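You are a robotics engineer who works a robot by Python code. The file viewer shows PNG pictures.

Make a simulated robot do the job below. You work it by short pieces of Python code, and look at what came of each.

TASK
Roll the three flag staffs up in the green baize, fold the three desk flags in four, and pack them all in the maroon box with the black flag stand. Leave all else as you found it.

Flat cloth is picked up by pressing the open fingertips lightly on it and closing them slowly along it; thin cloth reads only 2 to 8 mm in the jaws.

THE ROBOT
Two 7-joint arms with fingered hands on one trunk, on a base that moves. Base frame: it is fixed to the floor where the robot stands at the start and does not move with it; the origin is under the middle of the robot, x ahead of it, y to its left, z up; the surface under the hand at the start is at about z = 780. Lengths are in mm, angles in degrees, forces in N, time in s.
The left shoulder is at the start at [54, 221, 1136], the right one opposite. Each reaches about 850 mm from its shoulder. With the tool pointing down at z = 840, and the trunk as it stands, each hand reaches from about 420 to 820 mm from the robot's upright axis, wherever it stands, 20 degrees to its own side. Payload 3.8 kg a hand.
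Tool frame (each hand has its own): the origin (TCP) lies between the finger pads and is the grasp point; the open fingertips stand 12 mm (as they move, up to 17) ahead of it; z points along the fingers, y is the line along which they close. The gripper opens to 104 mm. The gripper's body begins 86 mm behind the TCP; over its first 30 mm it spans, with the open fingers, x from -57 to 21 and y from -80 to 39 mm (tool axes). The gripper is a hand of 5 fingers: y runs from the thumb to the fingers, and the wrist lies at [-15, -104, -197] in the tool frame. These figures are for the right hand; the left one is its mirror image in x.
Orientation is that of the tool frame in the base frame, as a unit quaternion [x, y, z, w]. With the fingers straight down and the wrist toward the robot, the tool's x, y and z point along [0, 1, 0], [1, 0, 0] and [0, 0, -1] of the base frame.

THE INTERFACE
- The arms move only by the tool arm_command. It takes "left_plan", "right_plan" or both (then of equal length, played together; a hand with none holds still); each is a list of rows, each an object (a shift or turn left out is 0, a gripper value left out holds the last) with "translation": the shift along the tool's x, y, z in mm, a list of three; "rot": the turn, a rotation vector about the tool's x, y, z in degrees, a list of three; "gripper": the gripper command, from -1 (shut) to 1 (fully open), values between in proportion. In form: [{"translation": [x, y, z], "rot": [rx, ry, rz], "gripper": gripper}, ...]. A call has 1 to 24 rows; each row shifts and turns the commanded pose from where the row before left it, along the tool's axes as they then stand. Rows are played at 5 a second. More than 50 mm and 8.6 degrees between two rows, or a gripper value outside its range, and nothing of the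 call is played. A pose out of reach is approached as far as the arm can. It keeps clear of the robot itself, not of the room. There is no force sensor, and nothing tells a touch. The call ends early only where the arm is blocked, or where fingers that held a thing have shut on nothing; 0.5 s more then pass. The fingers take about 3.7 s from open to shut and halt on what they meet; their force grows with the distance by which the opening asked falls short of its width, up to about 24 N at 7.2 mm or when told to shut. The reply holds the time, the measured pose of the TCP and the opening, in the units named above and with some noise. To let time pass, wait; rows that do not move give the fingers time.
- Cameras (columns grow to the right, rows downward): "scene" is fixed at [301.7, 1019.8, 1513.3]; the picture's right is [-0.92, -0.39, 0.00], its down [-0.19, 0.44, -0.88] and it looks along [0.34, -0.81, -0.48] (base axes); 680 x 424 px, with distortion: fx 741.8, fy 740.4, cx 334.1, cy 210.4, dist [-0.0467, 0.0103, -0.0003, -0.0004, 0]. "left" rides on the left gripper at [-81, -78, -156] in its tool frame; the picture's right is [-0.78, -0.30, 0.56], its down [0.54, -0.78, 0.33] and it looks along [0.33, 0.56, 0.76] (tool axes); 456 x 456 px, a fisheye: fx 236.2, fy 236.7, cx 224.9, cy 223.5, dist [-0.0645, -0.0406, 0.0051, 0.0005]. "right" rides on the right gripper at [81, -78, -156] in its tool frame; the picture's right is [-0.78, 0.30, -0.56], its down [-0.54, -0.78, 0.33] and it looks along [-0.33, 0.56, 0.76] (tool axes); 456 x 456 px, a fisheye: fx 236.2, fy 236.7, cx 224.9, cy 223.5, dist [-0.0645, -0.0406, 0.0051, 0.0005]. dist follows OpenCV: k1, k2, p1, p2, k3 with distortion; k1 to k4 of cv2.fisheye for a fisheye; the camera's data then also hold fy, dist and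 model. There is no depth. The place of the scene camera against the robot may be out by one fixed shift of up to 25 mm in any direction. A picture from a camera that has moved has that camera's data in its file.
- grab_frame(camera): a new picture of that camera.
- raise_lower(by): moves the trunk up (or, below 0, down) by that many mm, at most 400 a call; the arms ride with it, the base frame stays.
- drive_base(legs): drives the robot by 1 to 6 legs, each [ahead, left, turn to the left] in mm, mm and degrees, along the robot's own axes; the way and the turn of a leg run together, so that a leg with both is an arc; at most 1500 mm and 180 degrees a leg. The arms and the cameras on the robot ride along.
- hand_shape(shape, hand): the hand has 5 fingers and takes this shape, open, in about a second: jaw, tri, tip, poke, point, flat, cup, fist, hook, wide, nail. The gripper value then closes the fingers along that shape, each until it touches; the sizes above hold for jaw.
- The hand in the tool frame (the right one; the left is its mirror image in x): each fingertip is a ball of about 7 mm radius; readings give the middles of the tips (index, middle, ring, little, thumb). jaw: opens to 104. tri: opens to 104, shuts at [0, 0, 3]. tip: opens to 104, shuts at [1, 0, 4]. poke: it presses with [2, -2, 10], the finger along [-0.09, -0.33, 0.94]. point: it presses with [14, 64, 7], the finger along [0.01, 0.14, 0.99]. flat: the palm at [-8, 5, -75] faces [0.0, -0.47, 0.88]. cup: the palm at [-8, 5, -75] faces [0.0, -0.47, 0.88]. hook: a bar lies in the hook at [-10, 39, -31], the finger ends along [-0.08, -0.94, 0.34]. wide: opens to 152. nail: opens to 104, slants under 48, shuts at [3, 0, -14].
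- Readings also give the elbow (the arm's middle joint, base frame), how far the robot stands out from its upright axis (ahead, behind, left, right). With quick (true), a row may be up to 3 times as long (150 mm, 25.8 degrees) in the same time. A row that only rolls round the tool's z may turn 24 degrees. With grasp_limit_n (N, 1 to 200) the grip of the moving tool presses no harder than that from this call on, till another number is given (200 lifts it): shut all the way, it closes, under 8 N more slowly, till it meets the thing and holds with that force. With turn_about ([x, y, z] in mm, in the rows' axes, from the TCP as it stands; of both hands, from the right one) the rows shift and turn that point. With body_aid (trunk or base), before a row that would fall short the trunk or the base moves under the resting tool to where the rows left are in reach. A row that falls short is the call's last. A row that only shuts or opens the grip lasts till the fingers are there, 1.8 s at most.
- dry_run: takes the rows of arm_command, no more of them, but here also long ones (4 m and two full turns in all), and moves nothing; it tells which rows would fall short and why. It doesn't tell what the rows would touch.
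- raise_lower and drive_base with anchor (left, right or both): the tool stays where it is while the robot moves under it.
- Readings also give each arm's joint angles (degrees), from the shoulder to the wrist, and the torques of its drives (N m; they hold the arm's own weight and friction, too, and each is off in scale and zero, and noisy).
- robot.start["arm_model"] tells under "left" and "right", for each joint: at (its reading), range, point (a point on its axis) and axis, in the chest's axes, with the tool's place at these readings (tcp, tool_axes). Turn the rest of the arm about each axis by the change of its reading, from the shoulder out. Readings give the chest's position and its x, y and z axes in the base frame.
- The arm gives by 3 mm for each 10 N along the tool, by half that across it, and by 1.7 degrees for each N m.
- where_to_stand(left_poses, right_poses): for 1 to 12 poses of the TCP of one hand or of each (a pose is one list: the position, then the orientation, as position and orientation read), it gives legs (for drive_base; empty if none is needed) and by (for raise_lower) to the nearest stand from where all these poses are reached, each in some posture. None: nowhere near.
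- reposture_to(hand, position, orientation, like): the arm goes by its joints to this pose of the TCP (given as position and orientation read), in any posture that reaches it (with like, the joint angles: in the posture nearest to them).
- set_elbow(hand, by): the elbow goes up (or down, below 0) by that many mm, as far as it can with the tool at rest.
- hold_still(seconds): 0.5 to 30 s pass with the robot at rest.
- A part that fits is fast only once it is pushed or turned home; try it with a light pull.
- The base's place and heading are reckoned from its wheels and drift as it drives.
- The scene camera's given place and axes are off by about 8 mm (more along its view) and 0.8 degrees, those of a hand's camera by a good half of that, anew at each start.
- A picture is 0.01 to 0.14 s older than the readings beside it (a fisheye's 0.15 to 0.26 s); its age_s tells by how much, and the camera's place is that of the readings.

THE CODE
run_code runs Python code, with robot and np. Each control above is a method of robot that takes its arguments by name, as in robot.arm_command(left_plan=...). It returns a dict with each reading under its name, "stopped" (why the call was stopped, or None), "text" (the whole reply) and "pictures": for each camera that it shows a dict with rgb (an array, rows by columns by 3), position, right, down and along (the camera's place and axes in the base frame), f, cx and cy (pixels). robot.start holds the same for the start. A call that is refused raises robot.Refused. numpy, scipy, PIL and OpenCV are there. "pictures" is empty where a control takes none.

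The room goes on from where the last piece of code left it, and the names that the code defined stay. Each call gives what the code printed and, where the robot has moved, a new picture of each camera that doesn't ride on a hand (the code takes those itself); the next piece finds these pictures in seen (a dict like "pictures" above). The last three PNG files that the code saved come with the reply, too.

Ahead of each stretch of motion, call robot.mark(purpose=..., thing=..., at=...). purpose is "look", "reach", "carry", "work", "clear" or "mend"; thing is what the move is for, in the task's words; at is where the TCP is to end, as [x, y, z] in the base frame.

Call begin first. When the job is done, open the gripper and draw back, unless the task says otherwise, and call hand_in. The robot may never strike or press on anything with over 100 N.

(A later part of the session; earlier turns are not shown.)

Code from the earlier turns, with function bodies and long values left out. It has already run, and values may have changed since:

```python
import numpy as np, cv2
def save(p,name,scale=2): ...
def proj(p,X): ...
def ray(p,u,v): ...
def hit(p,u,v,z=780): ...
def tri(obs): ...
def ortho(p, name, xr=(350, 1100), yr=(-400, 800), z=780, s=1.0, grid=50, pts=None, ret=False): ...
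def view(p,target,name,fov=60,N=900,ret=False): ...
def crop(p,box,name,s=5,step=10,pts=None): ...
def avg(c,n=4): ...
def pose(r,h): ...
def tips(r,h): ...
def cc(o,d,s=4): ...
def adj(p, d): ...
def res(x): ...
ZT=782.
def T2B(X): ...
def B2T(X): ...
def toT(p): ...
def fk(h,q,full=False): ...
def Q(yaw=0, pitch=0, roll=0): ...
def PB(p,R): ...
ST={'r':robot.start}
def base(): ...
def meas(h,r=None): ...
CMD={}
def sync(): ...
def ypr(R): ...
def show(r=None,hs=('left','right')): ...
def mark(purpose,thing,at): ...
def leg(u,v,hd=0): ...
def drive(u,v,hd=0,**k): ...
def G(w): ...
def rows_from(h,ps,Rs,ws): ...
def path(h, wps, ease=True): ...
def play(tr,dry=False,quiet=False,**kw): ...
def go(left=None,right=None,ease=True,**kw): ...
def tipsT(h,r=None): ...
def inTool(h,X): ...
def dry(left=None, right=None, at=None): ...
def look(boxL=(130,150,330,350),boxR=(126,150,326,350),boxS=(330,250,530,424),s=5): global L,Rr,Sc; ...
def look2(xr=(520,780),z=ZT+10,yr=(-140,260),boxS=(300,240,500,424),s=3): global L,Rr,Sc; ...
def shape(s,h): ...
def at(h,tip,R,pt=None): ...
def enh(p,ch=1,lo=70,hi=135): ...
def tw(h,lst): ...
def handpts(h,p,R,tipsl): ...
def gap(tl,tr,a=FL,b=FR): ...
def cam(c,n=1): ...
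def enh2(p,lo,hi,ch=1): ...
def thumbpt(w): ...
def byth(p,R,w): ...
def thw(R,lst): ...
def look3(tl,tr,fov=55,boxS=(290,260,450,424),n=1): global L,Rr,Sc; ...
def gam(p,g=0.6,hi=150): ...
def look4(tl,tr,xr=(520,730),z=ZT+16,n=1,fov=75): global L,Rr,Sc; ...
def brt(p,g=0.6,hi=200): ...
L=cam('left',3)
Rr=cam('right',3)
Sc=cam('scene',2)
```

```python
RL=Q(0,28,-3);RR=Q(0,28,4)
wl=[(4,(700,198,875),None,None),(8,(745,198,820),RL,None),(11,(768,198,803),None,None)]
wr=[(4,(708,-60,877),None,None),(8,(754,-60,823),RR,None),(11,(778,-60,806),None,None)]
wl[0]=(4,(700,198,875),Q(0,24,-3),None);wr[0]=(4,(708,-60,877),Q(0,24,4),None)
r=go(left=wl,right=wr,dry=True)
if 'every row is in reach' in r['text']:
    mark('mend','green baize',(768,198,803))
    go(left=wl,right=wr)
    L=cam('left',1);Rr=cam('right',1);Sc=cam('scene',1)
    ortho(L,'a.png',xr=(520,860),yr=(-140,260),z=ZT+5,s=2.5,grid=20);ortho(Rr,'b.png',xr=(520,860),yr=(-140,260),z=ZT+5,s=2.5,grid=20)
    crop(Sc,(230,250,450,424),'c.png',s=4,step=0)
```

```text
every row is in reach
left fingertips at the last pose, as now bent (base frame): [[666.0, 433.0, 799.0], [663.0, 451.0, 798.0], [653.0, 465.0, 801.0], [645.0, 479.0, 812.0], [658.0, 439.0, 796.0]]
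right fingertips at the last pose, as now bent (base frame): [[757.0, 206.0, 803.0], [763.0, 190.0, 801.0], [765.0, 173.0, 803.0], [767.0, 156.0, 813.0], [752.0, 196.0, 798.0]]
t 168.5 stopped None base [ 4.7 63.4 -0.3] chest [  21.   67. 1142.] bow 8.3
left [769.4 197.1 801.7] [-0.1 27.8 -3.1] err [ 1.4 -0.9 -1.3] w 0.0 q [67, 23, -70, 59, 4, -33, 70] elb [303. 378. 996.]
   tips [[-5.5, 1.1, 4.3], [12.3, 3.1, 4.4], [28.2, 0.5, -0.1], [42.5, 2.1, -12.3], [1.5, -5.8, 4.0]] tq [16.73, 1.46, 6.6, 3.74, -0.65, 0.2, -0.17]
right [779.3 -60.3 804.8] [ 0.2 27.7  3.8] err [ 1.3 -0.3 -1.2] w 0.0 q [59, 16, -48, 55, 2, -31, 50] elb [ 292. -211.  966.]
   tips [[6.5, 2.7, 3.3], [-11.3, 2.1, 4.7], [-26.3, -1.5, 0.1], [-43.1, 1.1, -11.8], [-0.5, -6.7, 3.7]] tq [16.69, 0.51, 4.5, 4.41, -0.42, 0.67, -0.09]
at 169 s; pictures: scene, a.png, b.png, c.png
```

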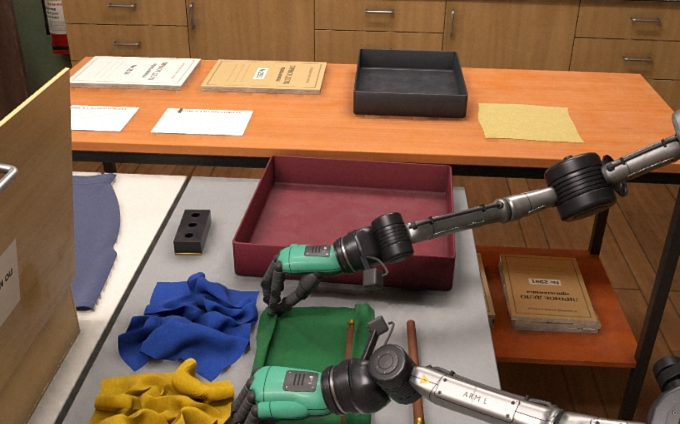

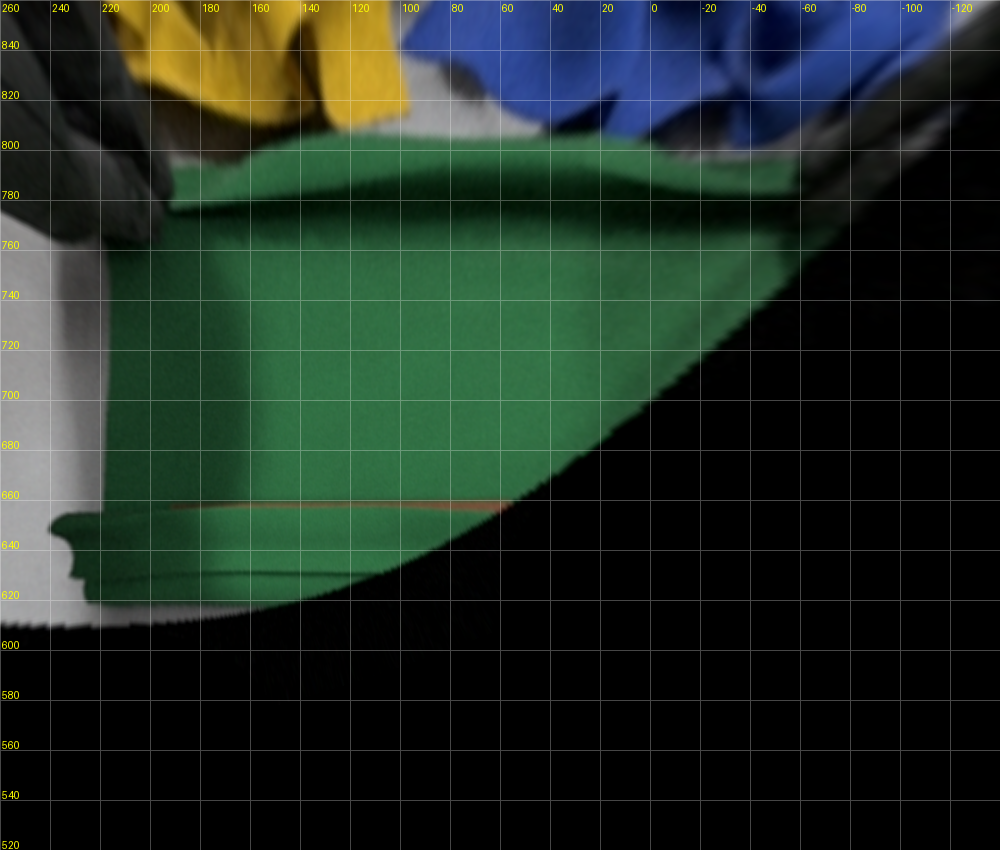

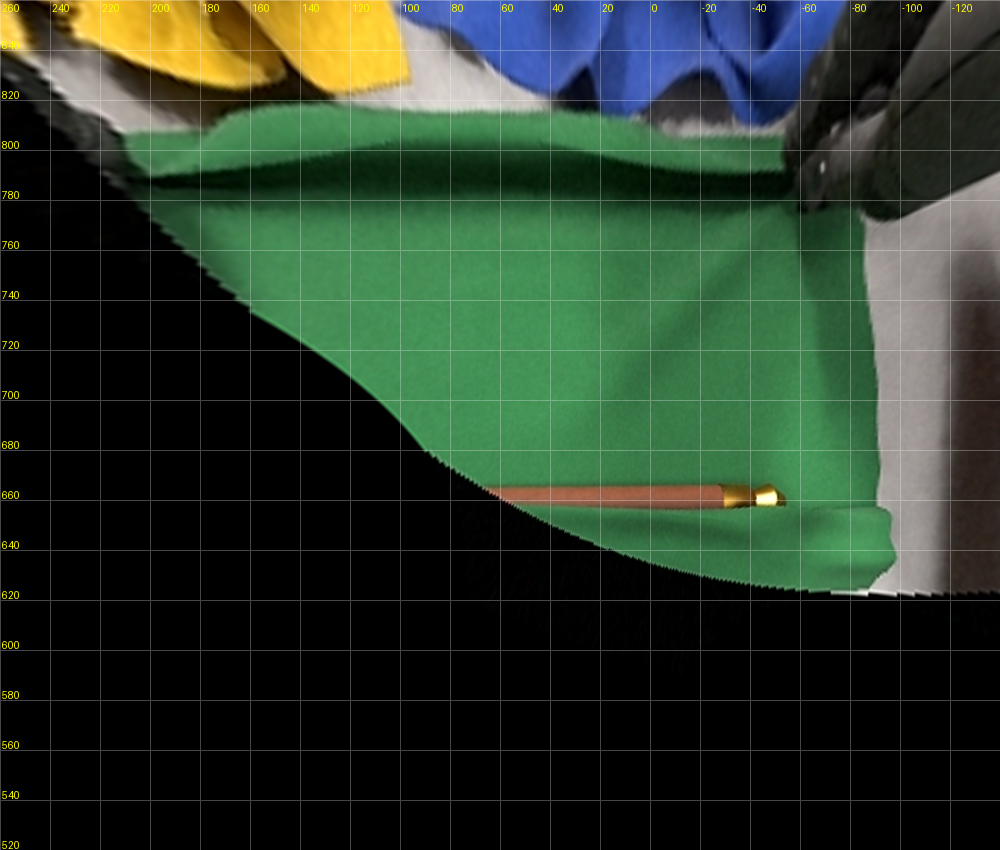

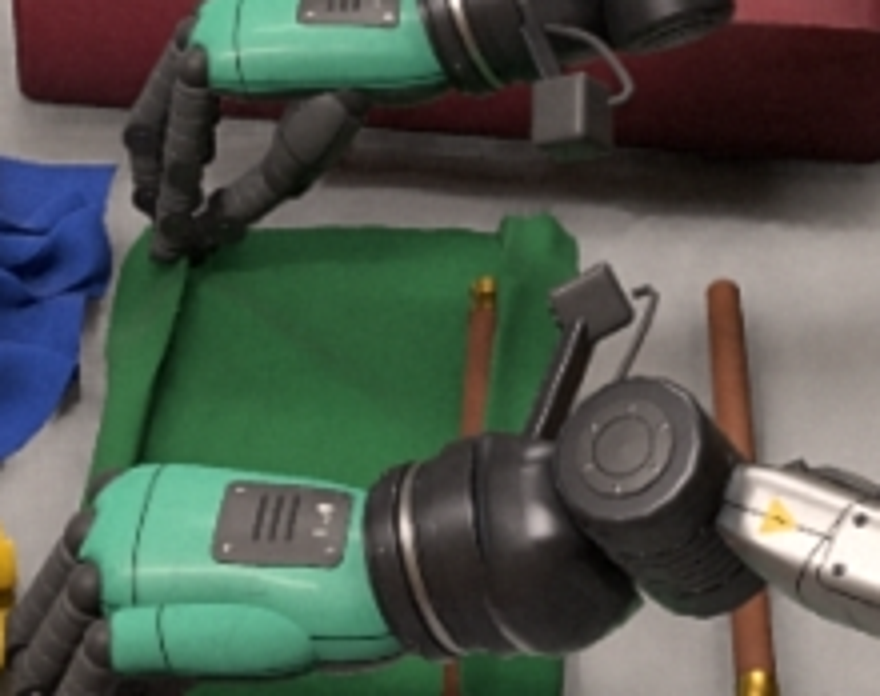

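```python
pl,_=CMD['left'];pr,_=CMD['right']
mark('mend','flag staff',(555,50,835))
wl=[(3,pl+[-3,0,3],None,17),(5,pl+[-18,0,6],None,26),(8,(715,225,850),None,None),(14,(630,262,880),Q(0,24,-5),None)]
wr=[(3,pr+[-3,0,3],None,17),(5,pr+[-18,0,6],None,26),(8,(715,-35,850),Q(0,22,4),None),(12,(600,35,860),Q(0,9,4),30),(15,(556,50,838),Q(1,4,4),None)]
print(gap(path('left',wl),path('right',wr),tips_l:=np.array(ST['r']['left_fingertips']),np.array(ST['r']['right_fingertips'])))
r=go(left=wl,right=wr,dry=True)
if 'every row is in reach' in r['text']:
    go(left=wl,right=wr)
    L=cam('left',3);Rr=cam('right',3);Sc=cam('scene',2)
    ortho(L,'a.png',xr=(520,860),yr=(-140,260),z=ZT+8,s=2.5,grid=20);ortho(Rr,'b.png',xr=(520,860),yr=(-140,260),z=ZT+8,s=2.5,grid=20)
    crop(Sc,(230,250,450,424),'c.png',s=4,step=0)
```

```text
[60. 60. 60. 60. 60. 61. 63. 63. 55. 44. 35. 29. 27. 26. 25.]
every row is in reach
left fingertips at the last pose, as now bent (base frame): [[515.0, 449.0, 877.0], [511.0, 467.0, 875.0], [502.0, 481.0, 877.0], [495.0, 495.0, 888.0], [506.0, 454.0, 873.0]]
right fingertips at the last pose, as now bent (base frame): [[510.0, 237.0, 834.0], [516.0, 220.0, 832.0], [518.0, 204.0, 836.0], [525.0, 189.0, 847.0], [504.0, 226.0, 833.0]]
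t 173.1 stopped None base [ 6.3 71.1 -0.3] chest [  21.   67. 1141.] bow 8.4
left [630.9 261.8 879.3] [ 0.  23.9 -5. ] err [ 0.9 -0.2 -0.7] w 26.4 q [63, 57, -68, 108, 17, -49, 71] elb [ 217.  518. 1039.]
   tips [[-5.8, 20.2, 3.1], [10.3, 19.6, 4.0], [28.9, 20.1, -0.1], [43.6, 21.4, -11.9], [-0.6, -19.9, 2.9]] tq [12.82, 3.54, 8.39, 2.46, -0.68, 0.34, -0.26]
right [556.8  49.5 837.5] [0.9 4.  3.8] err [ 0.8 -0.5 -0.5] w 28.5 q [49, 21, -52, 104, 14, -83, 54] elb [ 254. -237.  932.]
   tips [[6.1, 21.5, 3.4], [-11.4, 22.5, 3.7], [-28.6, 22.8, 0.6], [-42.5, 23.4, -11.8], [0.5, -23.1, 4.1]] tq [12.76, -0.27, 5.75, 4.39, -0.48, 0.62, -0.13]
at 173 s; pictures: scene, a.png, b.png, c.png
```

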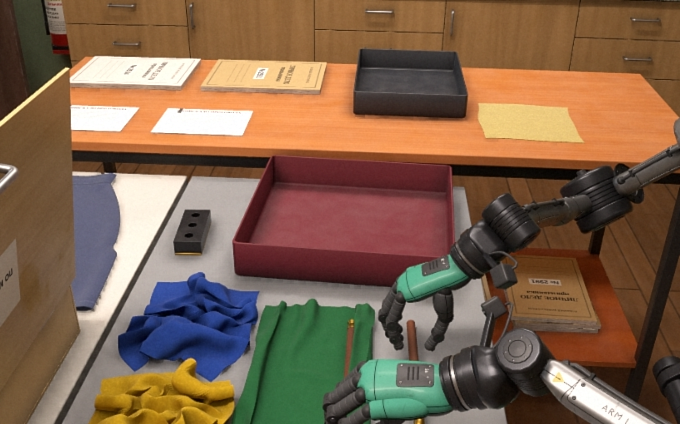

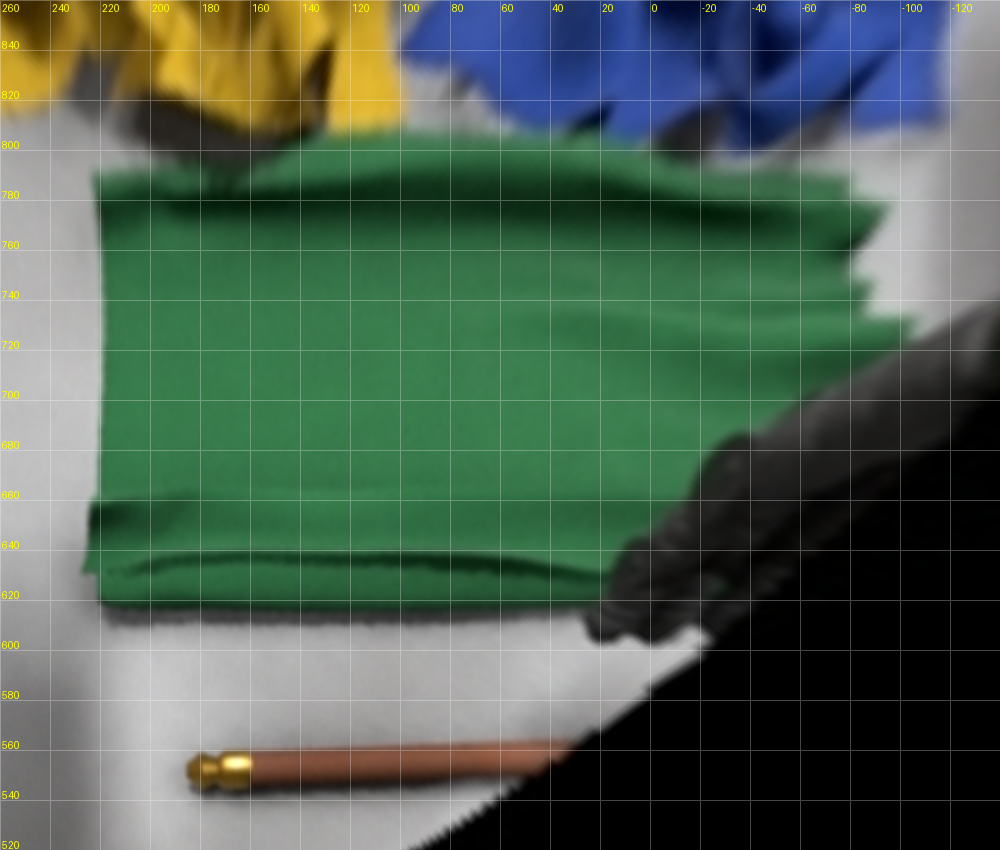

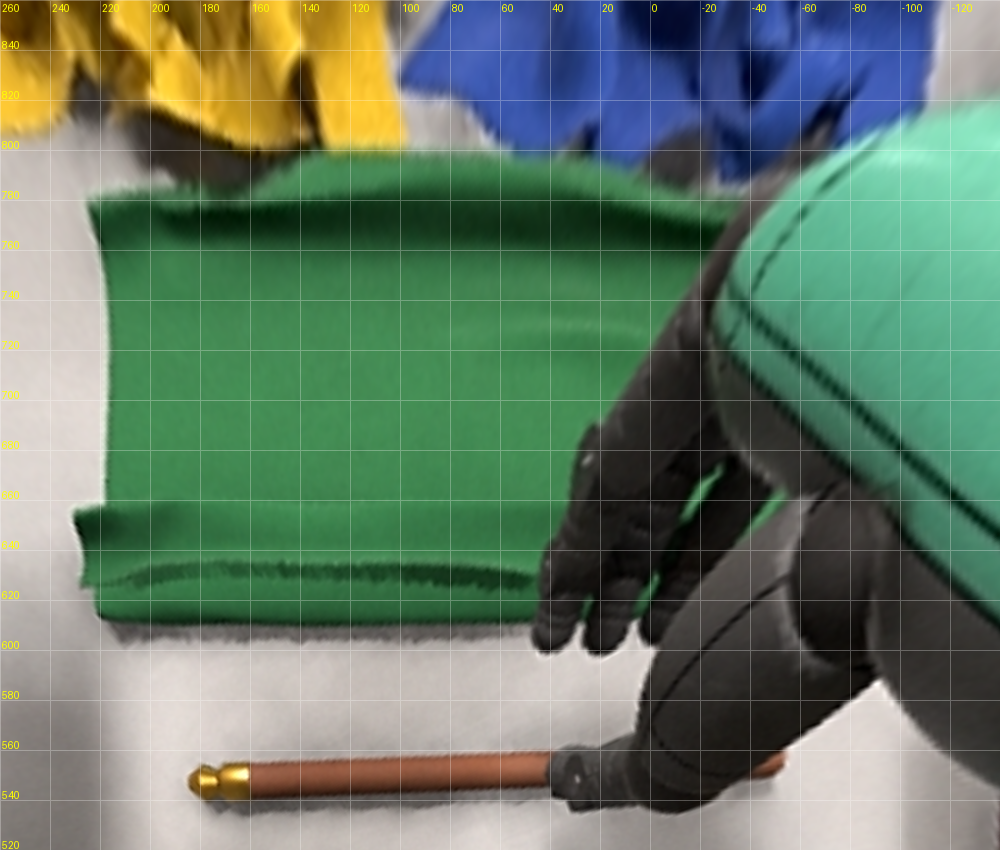

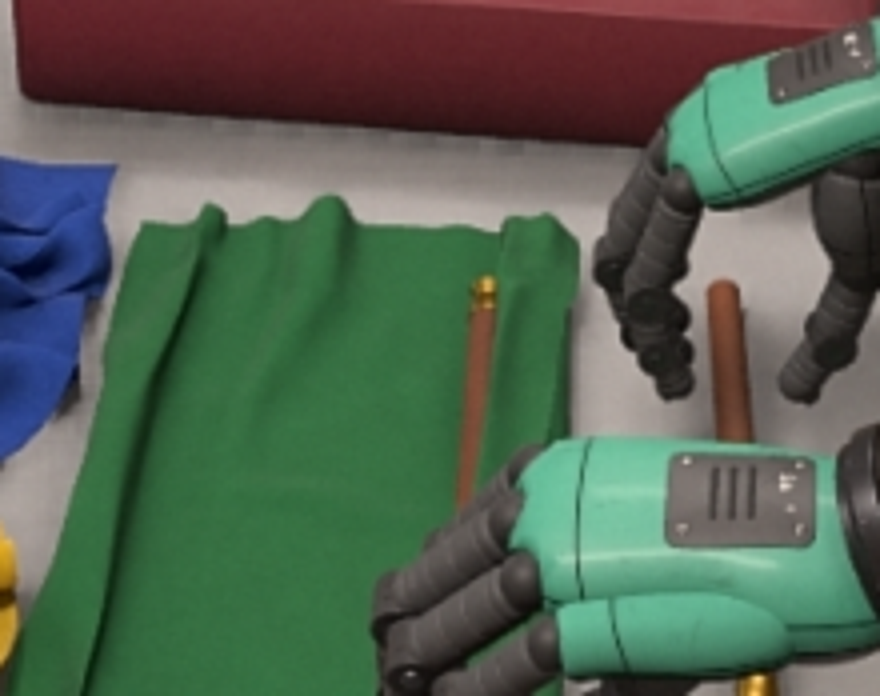

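```python
mark('mend','flag staff',(553.5,50,796))
go(right=[(5,(553.5,50,796.5),Q(2,3,4),None),(8,None,None,8),(10,None,None,0)],grasp_limit_n=7)
def fingpt(w): return np.array([0,w/2+7.5,3.8])
def byf(p,R,w): return np.array(p,float)-R.apply(fingpt(w))
R1=Q(1,-10,3);R2=Q(1,-22,3)
wr=[(3,(560,50,825),None,None),(7,(640,50,845),Q(1,-4,3),None),(10,(686,50,825),R1,None),(13,(691,50,802),None,None)]
r=go(right=wr,dry=True)
dry(right=[(byf((714,50,815),R2,50),R2),(byf((712,50,796),R2,60),R2),(byf((686,50,796),R2,60),R2)])
print(gap(path('left',[(13,None,None,None)]),path('right',wr),np.array(ST['r']['left_fingertips']),np.array(ST['r']['right_fingertips'])))
```

```text
t 176.4 stopped None base [ 6.2 71.2 -0.3] chest [  21.   67. 1142.] bow 8.3
right [554.3  49.5 796.7] [2.  3.1 3.6] err [ 0.8 -0.5  0.2] w 17.3 q [46, 22, -54, 100, 13, -78, 55] elb [ 245. -239.  925.]
   tips [[6.1, 15.2, 4.3], [-11.3, 15.8, 2.5], [-26.6, 16.5, -0.2], [-42.1, 14.6, -11.8], [1.0, -10.2, 1.8]] tq [11.69, -0.46, 5.09, 4.17, -0.42, 0.45, -0.09]
every row is in reach
right fingertips at the last pose, as now bent (base frame): [[649.0, 284.0, 795.0], [655.0, 269.0, 795.0], [661.0, 254.0, 797.0], [667.0, 239.0, 809.0], [627.0, 271.0, 801.0]]
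right hand would fall short: row 1, 2 (row 1: the arm is stretched; short by 9.0 mm and 2.0 degrees; another posture of the arm reaches the last pose; with body_aid the robot looks for a place from which the rows are in reach)
--
[ 33.  28.  26.  22.  26.  40.  57.  75.  94. 108. 109. 107. 105.]
at 176 s; pictures: scene
```

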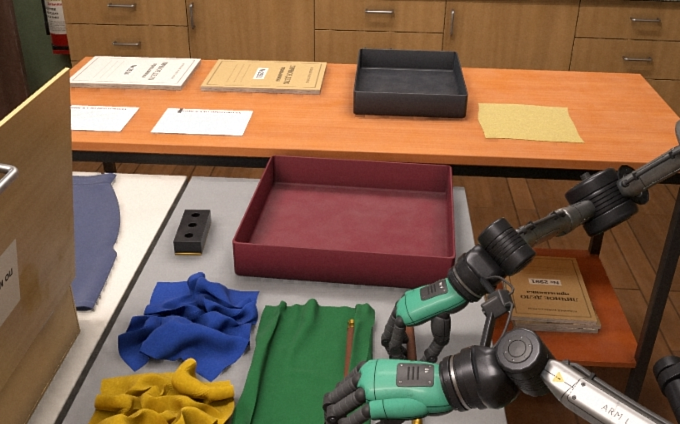

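```python
mark('mend','flag staff',(690,50,802))
go(right=[(1,None,None,0),(5,(556,50,840),Q(1,0,3),None)])
drive(105,63,0)
L=cam('left',2);Rr=cam('right',2);Sc=cam('scene',2)
ortho(Rr,'a.png',xr=(560,760),yr=(-140,260),z=ZT+9,s=2.5,grid=20)
pz=meas('right')[0][2]-4
ortho(Rr,'b.png',xr=(560,760),yr=(-140,260),z=pz,s=2.5,grid=20)
crop(Sc,(230,250,450,424),'c.png',s=4,step=0)
```

```text
t 177.8 stopped None base [ 6.2 71.2 -0.3] chest [  21.   67. 1142.] bow 8.3
right [556.9  50.2 839.6] [ 1.2 -0.2  3.1] err [ 0.9  0.2 -0.4] w 17.3 q [51, 19, -51, 100, 18, -86, 52] elb [ 264. -229.  939.]
   tips [[6.1, 15.2, 4.3], [-11.3, 15.8, 2.5], [-26.6, 16.5, -0.2], [-42.3, 13.2, -12.7], [1.1, -10.9, 0.4]] tq [12.96, -1.05, 5.45, 4.3, -0.53, 0.63, -0.11]
t 179.7 stopped None base [104.4  62.5   0.3] chest [ 123.   59. 1142.] bow 8.3
left [732.2 256.1 878.1] [ 0.3 23.9 -5. ] err [0. 0. 0.] w 26.4 q [63, 57, -68, 108, 17, -49, 71] elb [ 315.  510. 1040.]
   tips [[-5.8, 20.2, 3.1], [10.3, 19.6, 4.0], [28.9, 20.1, -0.1], [43.6, 21.4, -11.9], [-0.6, -19.9, 2.9]] tq [12.34, 4.23, 8.41, 2.71, -0.67, 0.36, -0.22]
right [658.7  44.1 839.1] [ 1.4 -0.1  3. ] err [0. 0. 0.] w 16.9 q [51, 19, -51, 101, 18, -86, 52] elb [ 366. -236.  939.]
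   tips [[6.3, 15.8, 3.7], [-11.0, 15.4, 3.1], [-26.6, 16.5, -0.2], [-42.3, 13.2, -12.7], [0.9, -10.2, 0.8]] tq [13.56, -0.67, 5.72, 4.57, -0.49, 0.51, -0.1]
at 180 s; pictures: scene, a.png, b.png, c.png
```

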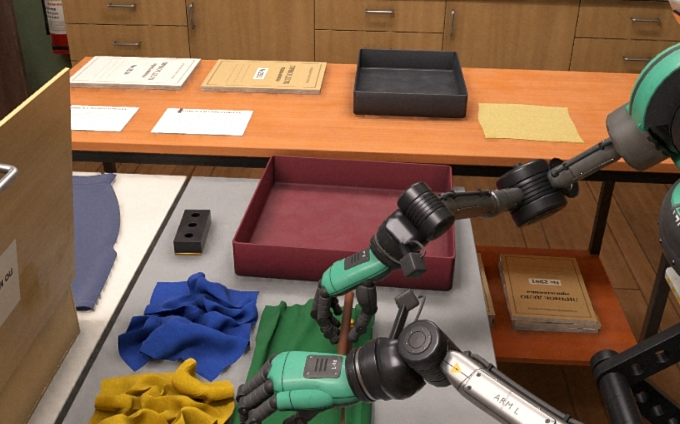

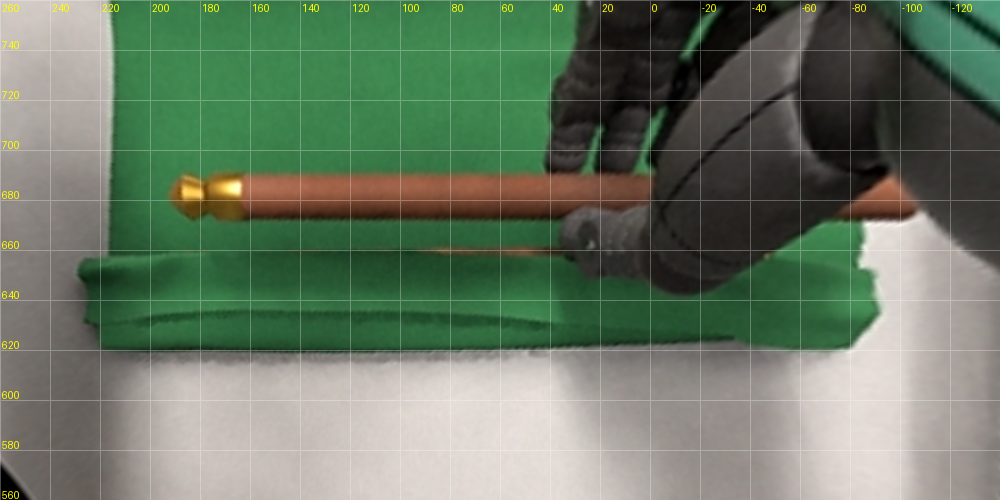

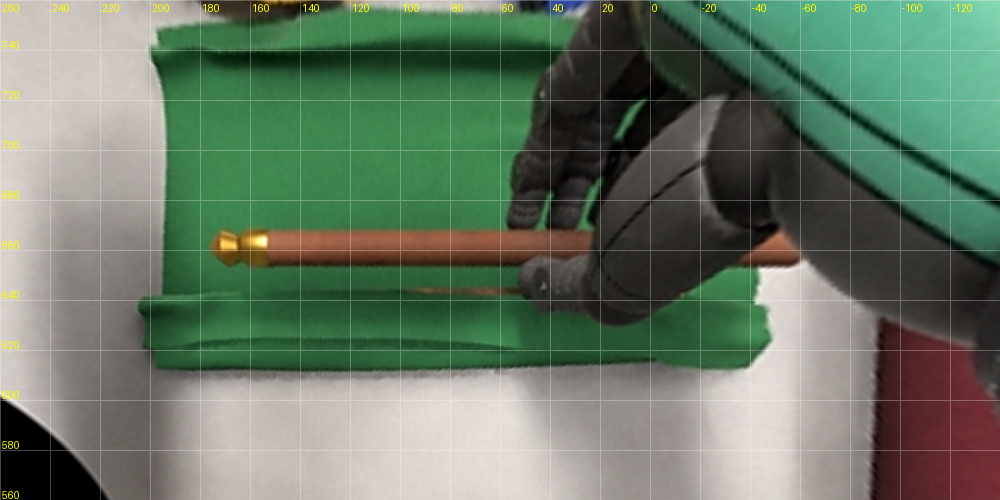

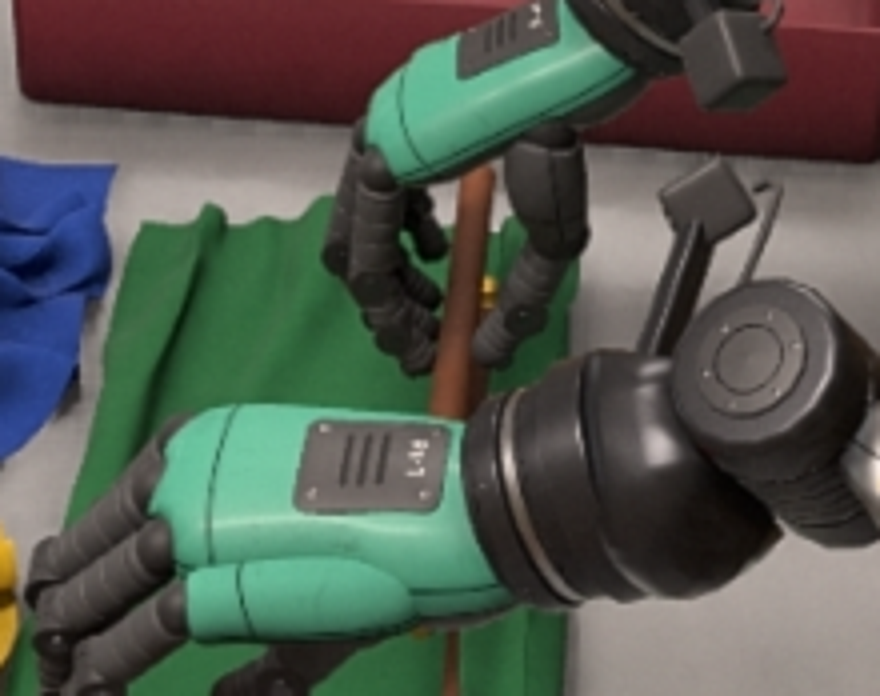

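```python
R1=Q(2.2,-10,3);R2=Q(1.5,-22,3)
mark('mend','flag staff',(689,52,802))
wr=[(3,(683,50,826),Q(2,-7,3),None),(6,(689,52,802),R1,None),(7,None,None,16),(9,(691,52,802),None,26),
    (12,byf((713,56,811),Q(2,-17,3),42),Q(2,-17,3),42),(15,byf((713,60,797),R2,58),R2,58),(20,byf((687,62,796),R2,58),R2,58)]
r=go(right=wr,dry=True)
if 'every row is in reach' in r['text']:
    go(right=wr)
    L=cam('left',2);Rr=cam('right',2);Sc=cam('scene',2)
    ortho(Rr,'a.png',xr=(590,760),yr=(-140,260),z=ZT+9,s=3,grid=20)
    view(brt(Rr),(660,100,795),'b.png',fov=70,N=900)
    crop(Sc,(230,250,450,424),'c.png',s=4,step=0)
```

```text
every row is in reach
right fingertips at the last pose, as now bent (base frame): [[609.0, 283.0, 804.0], [614.0, 267.0, 805.0], [621.0, 252.0, 806.0], [628.0, 238.0, 818.0], [589.0, 270.0, 817.0]]
t 184.5 stopped None base [104.1  62.5   0.3] chest [ 122.   59. 1142.] bow 8.3
right [654.7  61.2 813.4] [  1.6 -22.1   3. ] err [0.1 0.3 0.2] w 58.2 q [58, 8, -48, 78, 32, -95, 44] elb [ 395. -181.  960.]
   tips [[5.8, 36.3, 3.7], [-10.8, 36.4, 4.3], [-27.5, 37.2, 0.9], [-43.6, 38.8, -12.5], [0.7, -36.6, 2.8]] tq [15.51, -2.1, 4.74, 4.51, -0.08, 0.37, -0.13]
at 185 s; pictures: scene, a.png, b.png, c.png
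```

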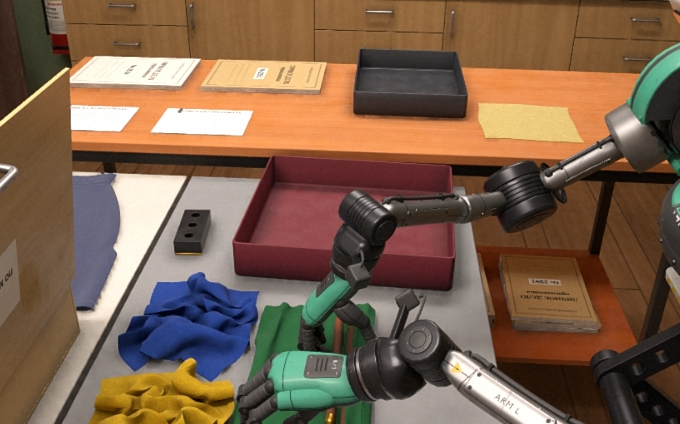

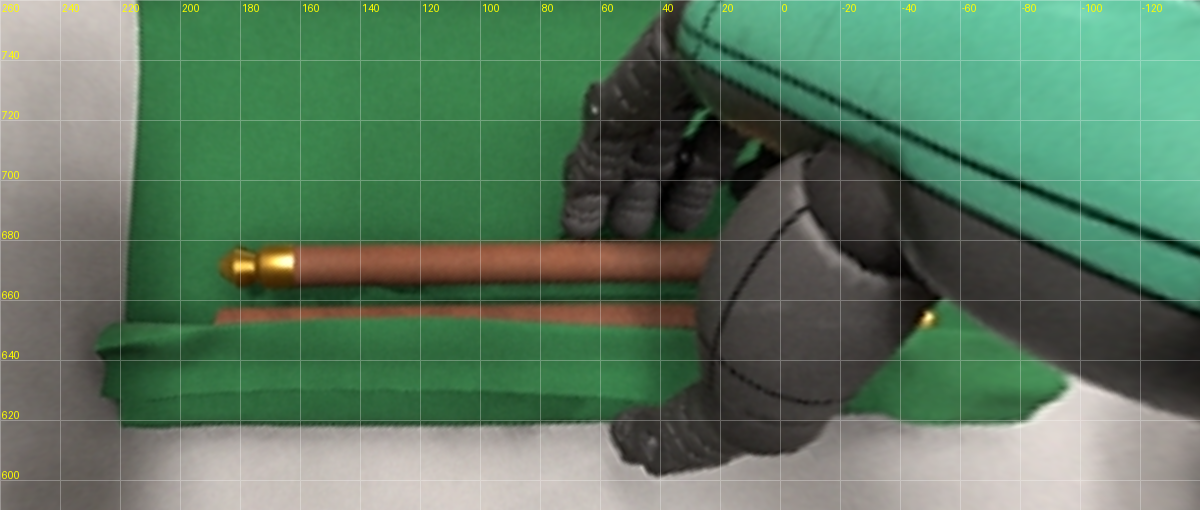

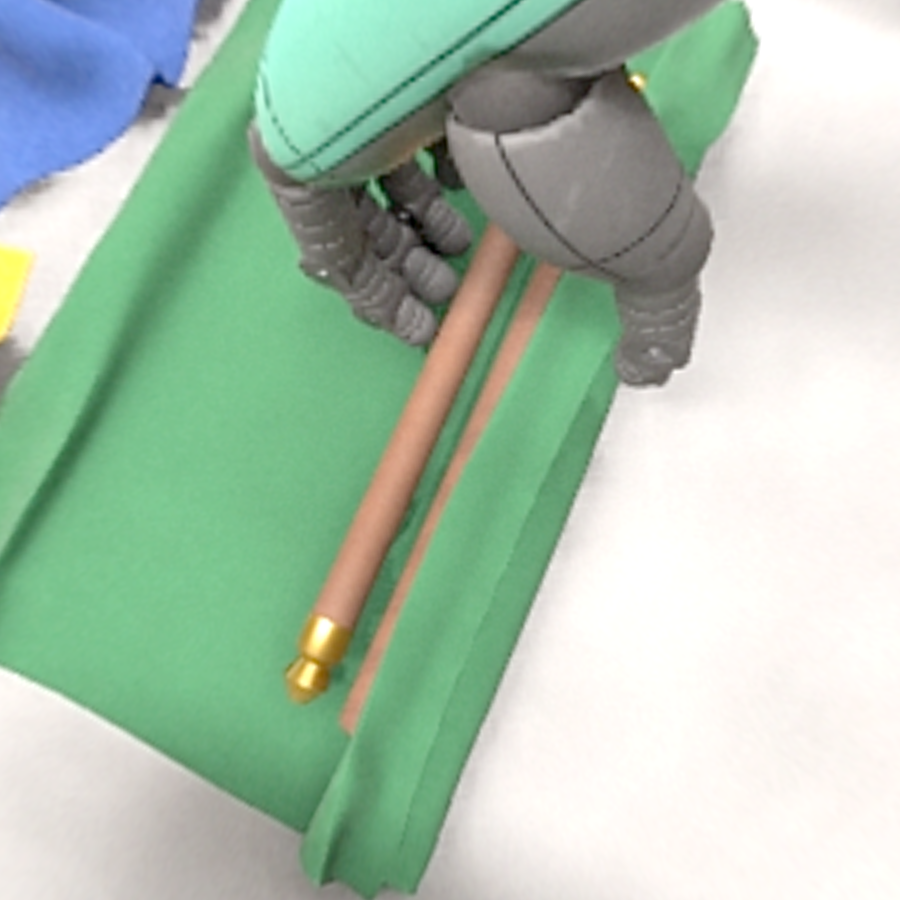

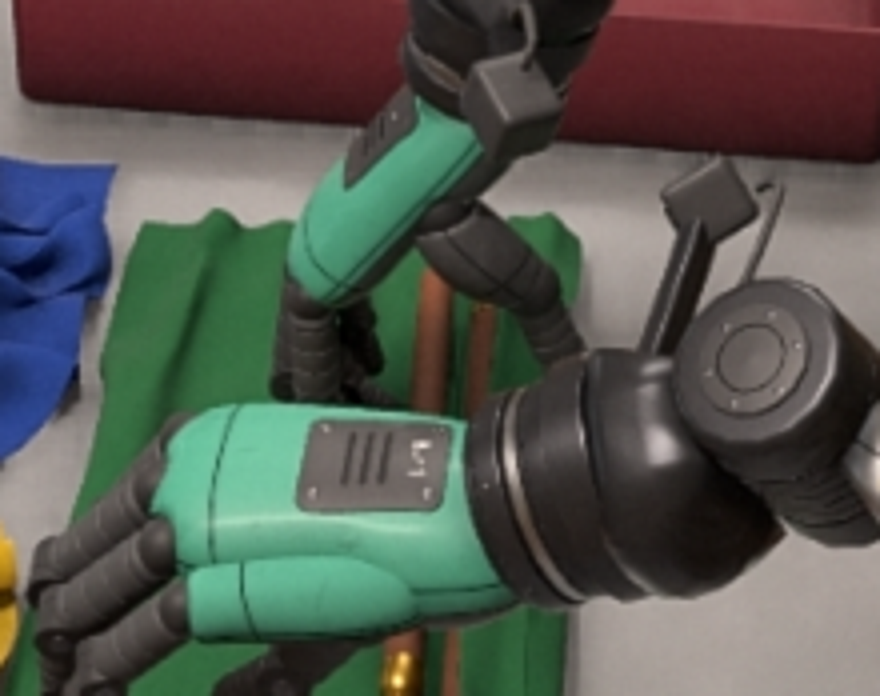

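```python
pr,_=CMD['right']
mark('mend','flag staff',pr+[-9,0,0])
go(right=[(3,pr+[-9,0,0],None,None)])
RL=Q(0,28,-3);RR=Q(0,28,4)
pl_=byth((596,185,826),RL,26);pr_=byth((596,-45,828),RR,26)
mark('mend','green baize',pr_)
wr=[(3,pr+[-4,-2,22],Q(1,-17,3),50),(8,(630,0,858),Q(0,8,4),30),(13,pr_,RR,26)]
wl=[(4,None,None,None),(9,(660,232,868),Q(0,26,-4),None),(13,pl_,RL,26)]
print(gap(path('left',wl),path('right',wr),np.array(ST['r']['left_fingertips']),np.array(ST['r']['right_fingertips'])))
r=go(left=wl,right=wr,dry=True)
if 'every row is in reach' in r['text']:
    go(left=wl,right=wr)
    L=cam('left',3);Rr=cam('right',3);Sc=cam('scene',2)
    view(brt(L),(635,150,800),'a.png',fov=60,N=1000);view(brt(Rr),(635,-15,800),'b.png',fov=60,N=1000)
    crop(Sc,(230,250,450,424),'c.png',s=4,step=0)
```

```text
t 185.6 stopped None base [104.2  62.5   0.3] chest [ 122.   59. 1142.] bow 8.3
right [645.8  61.4 813. ] [  1.5 -22.    2.9] err [ 0.2  0.4 -0.2] w 58.2 q [59, 11, -52, 80, 36, -94, 48] elb [ 398. -194.  965.]
   tips [[5.4, 36.9, 4.7], [-10.8, 36.4, 4.3], [-27.5, 37.2, 0.9], [-43.6, 38.8, -12.5], [0.7, -36.6, 2.8]] tq [15.01, -1.33, 5.01, 3.95, -0.01, 0.36, -0.08]
[16. 18. 18. 18. 26. 34. 42. 47. 49. 46. 41. 35. 31.]
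every row is in reach
left fingertips at the last pose, as now bent (base frame): [[538.0, 376.0, 846.0], [533.0, 392.0, 844.0], [526.0, 408.0, 847.0], [518.0, 421.0, 858.0], [503.0, 370.0, 827.0]]
right fingertips at the last pose, as now bent (base frame): [[624.0, 175.0, 854.0], [630.0, 159.0, 853.0], [635.0, 143.0, 855.0], [637.0, 127.0, 866.0], [564.0, 148.0, 820.0]]
t 188.8 stopped None base [104.1  62.5   0.3] chest [ 122.   59. 1142.] bow 8.3
left [611.8 185.4 838.4] [ 0.1 28.  -3.1] err [-1.1  0.3  0.6] w 26.4 q [49, 56, -73, 128, -10, -67, 86] elb [ 289.  506. 1000.]
   tips [[-5.8, 20.2, 3.1], [10.3, 19.6, 4.0], [28.9, 20.1, -0.1], [43.6, 21.4, -11.9], [-0.6, -19.9, 2.9]] tq [9.24, 3.57, 6.73, 3.89, -0.91, 0.15, -0.28]
right [612.7 -45.1 839.4] [-0.1 27.9  4.3] err [-0.2  0.1 -0.4] w 26.4 q [32, 47, -55, 127, -13, -67, 74] elb [ 265. -359.  944.]
   tips [[6.8, 20.0, 2.9], [-10.4, 21.9, 3.7], [-26.9, 20.7, 0.3], [-42.7, 23.5, -12.8], [0.0, -17.4, 2.0]] tq [8.63, 2.7, 5.9, 4.88, -0.84, 0.37, -0.12]
at 189 s; pictures: scene, a.png, b.png, c.png
```

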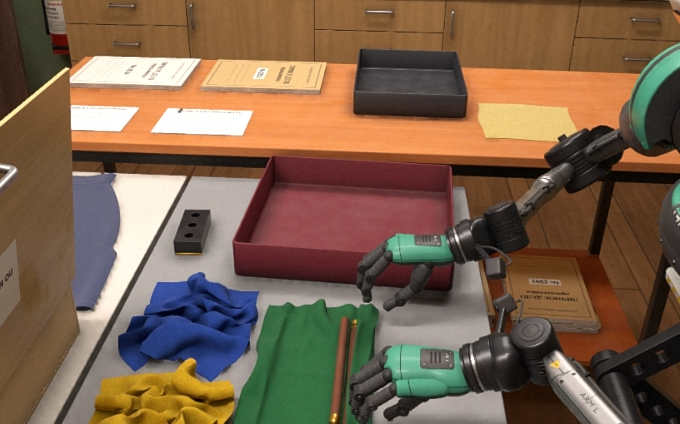

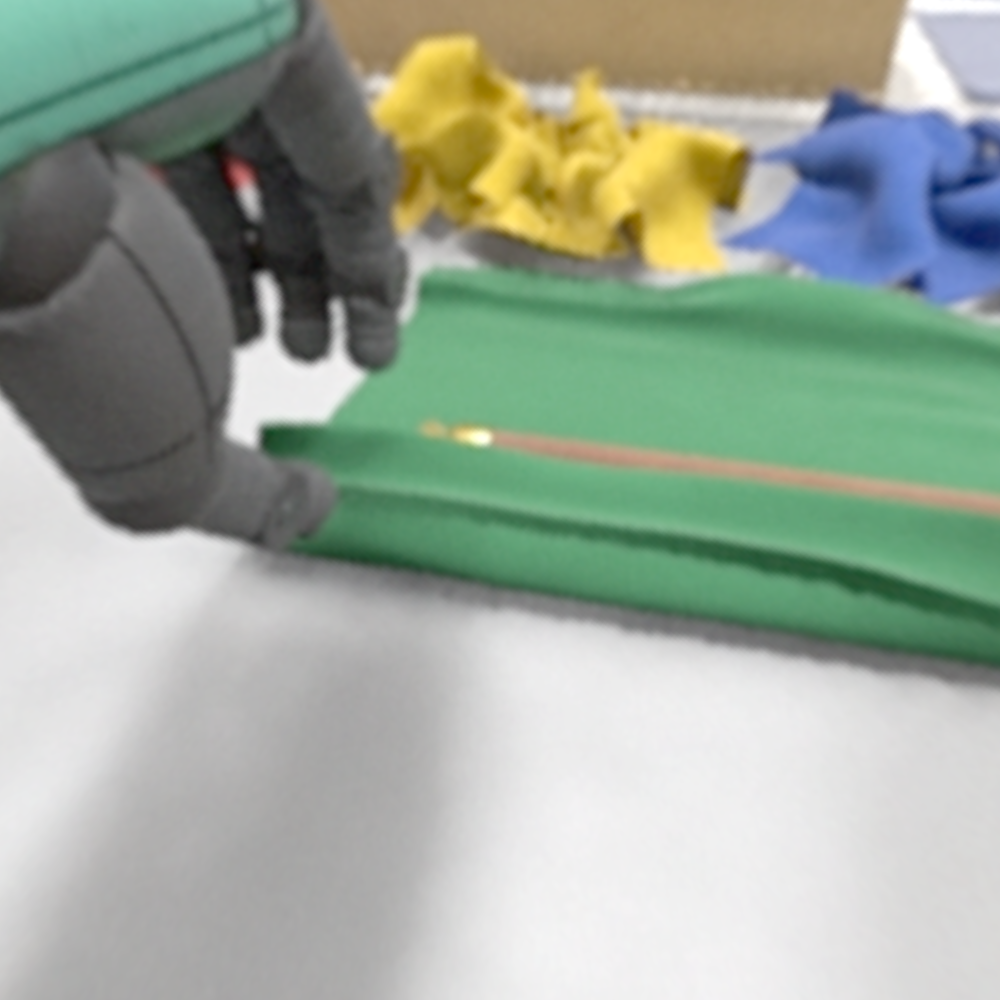

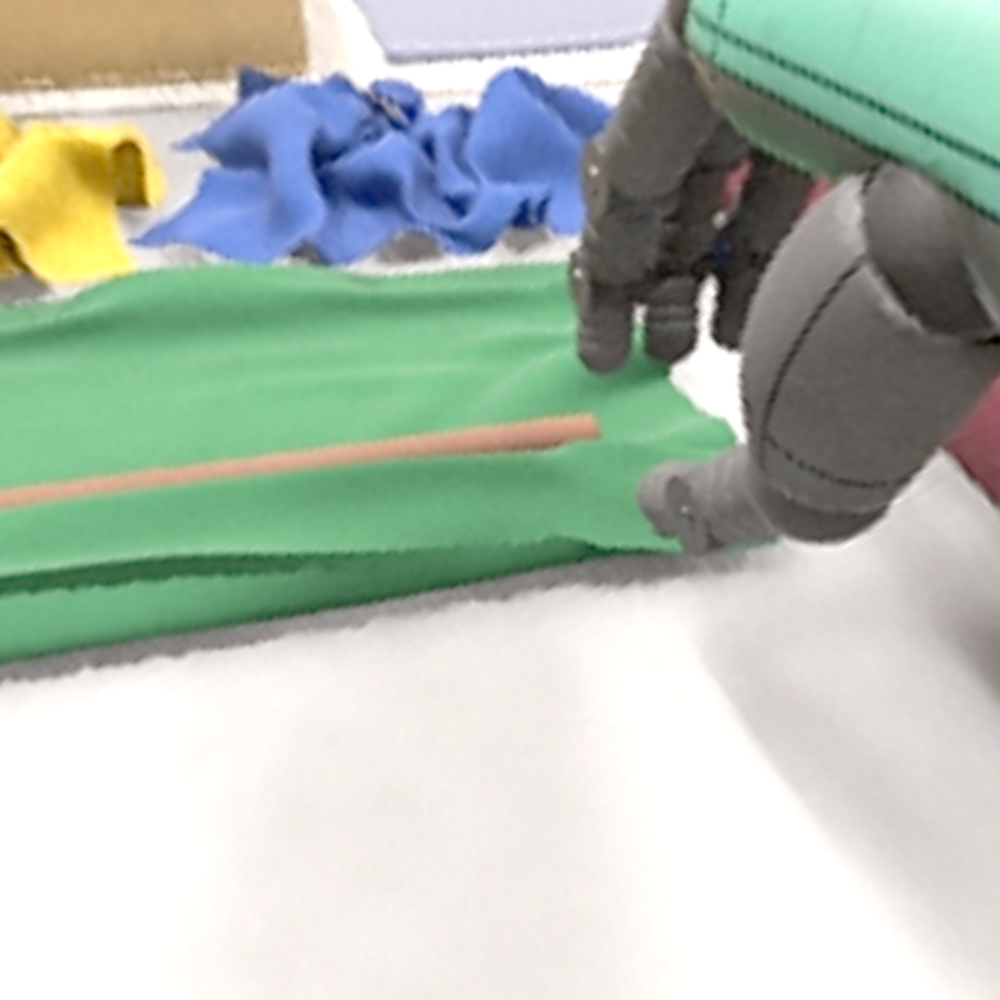

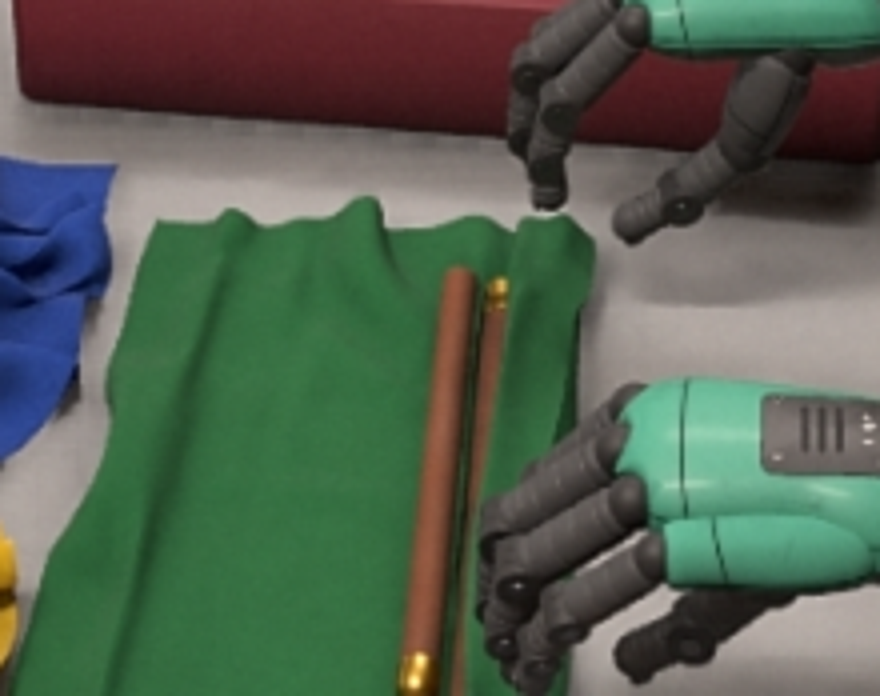

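```python
print(L['position'],Rr['position'])
ortho(brt(L),'a.png',xr=(580,700),yr=(40,250),z=803,s=5,grid=10)
ortho(brt(Rr),'b.png',xr=(580,700),yr=(-110,100),z=803,s=5,grid=10)
ortho(brt(Sc),'c.png',xr=(580,830),yr=(-110,180),z=800,s=3.5,grid=10)
```

```text
[466.63952811 113.26489543 945.27498814] [471.72595738  23.54816543 949.01629822]
at 189 s; pictures: a.png, b.png, c.png
```

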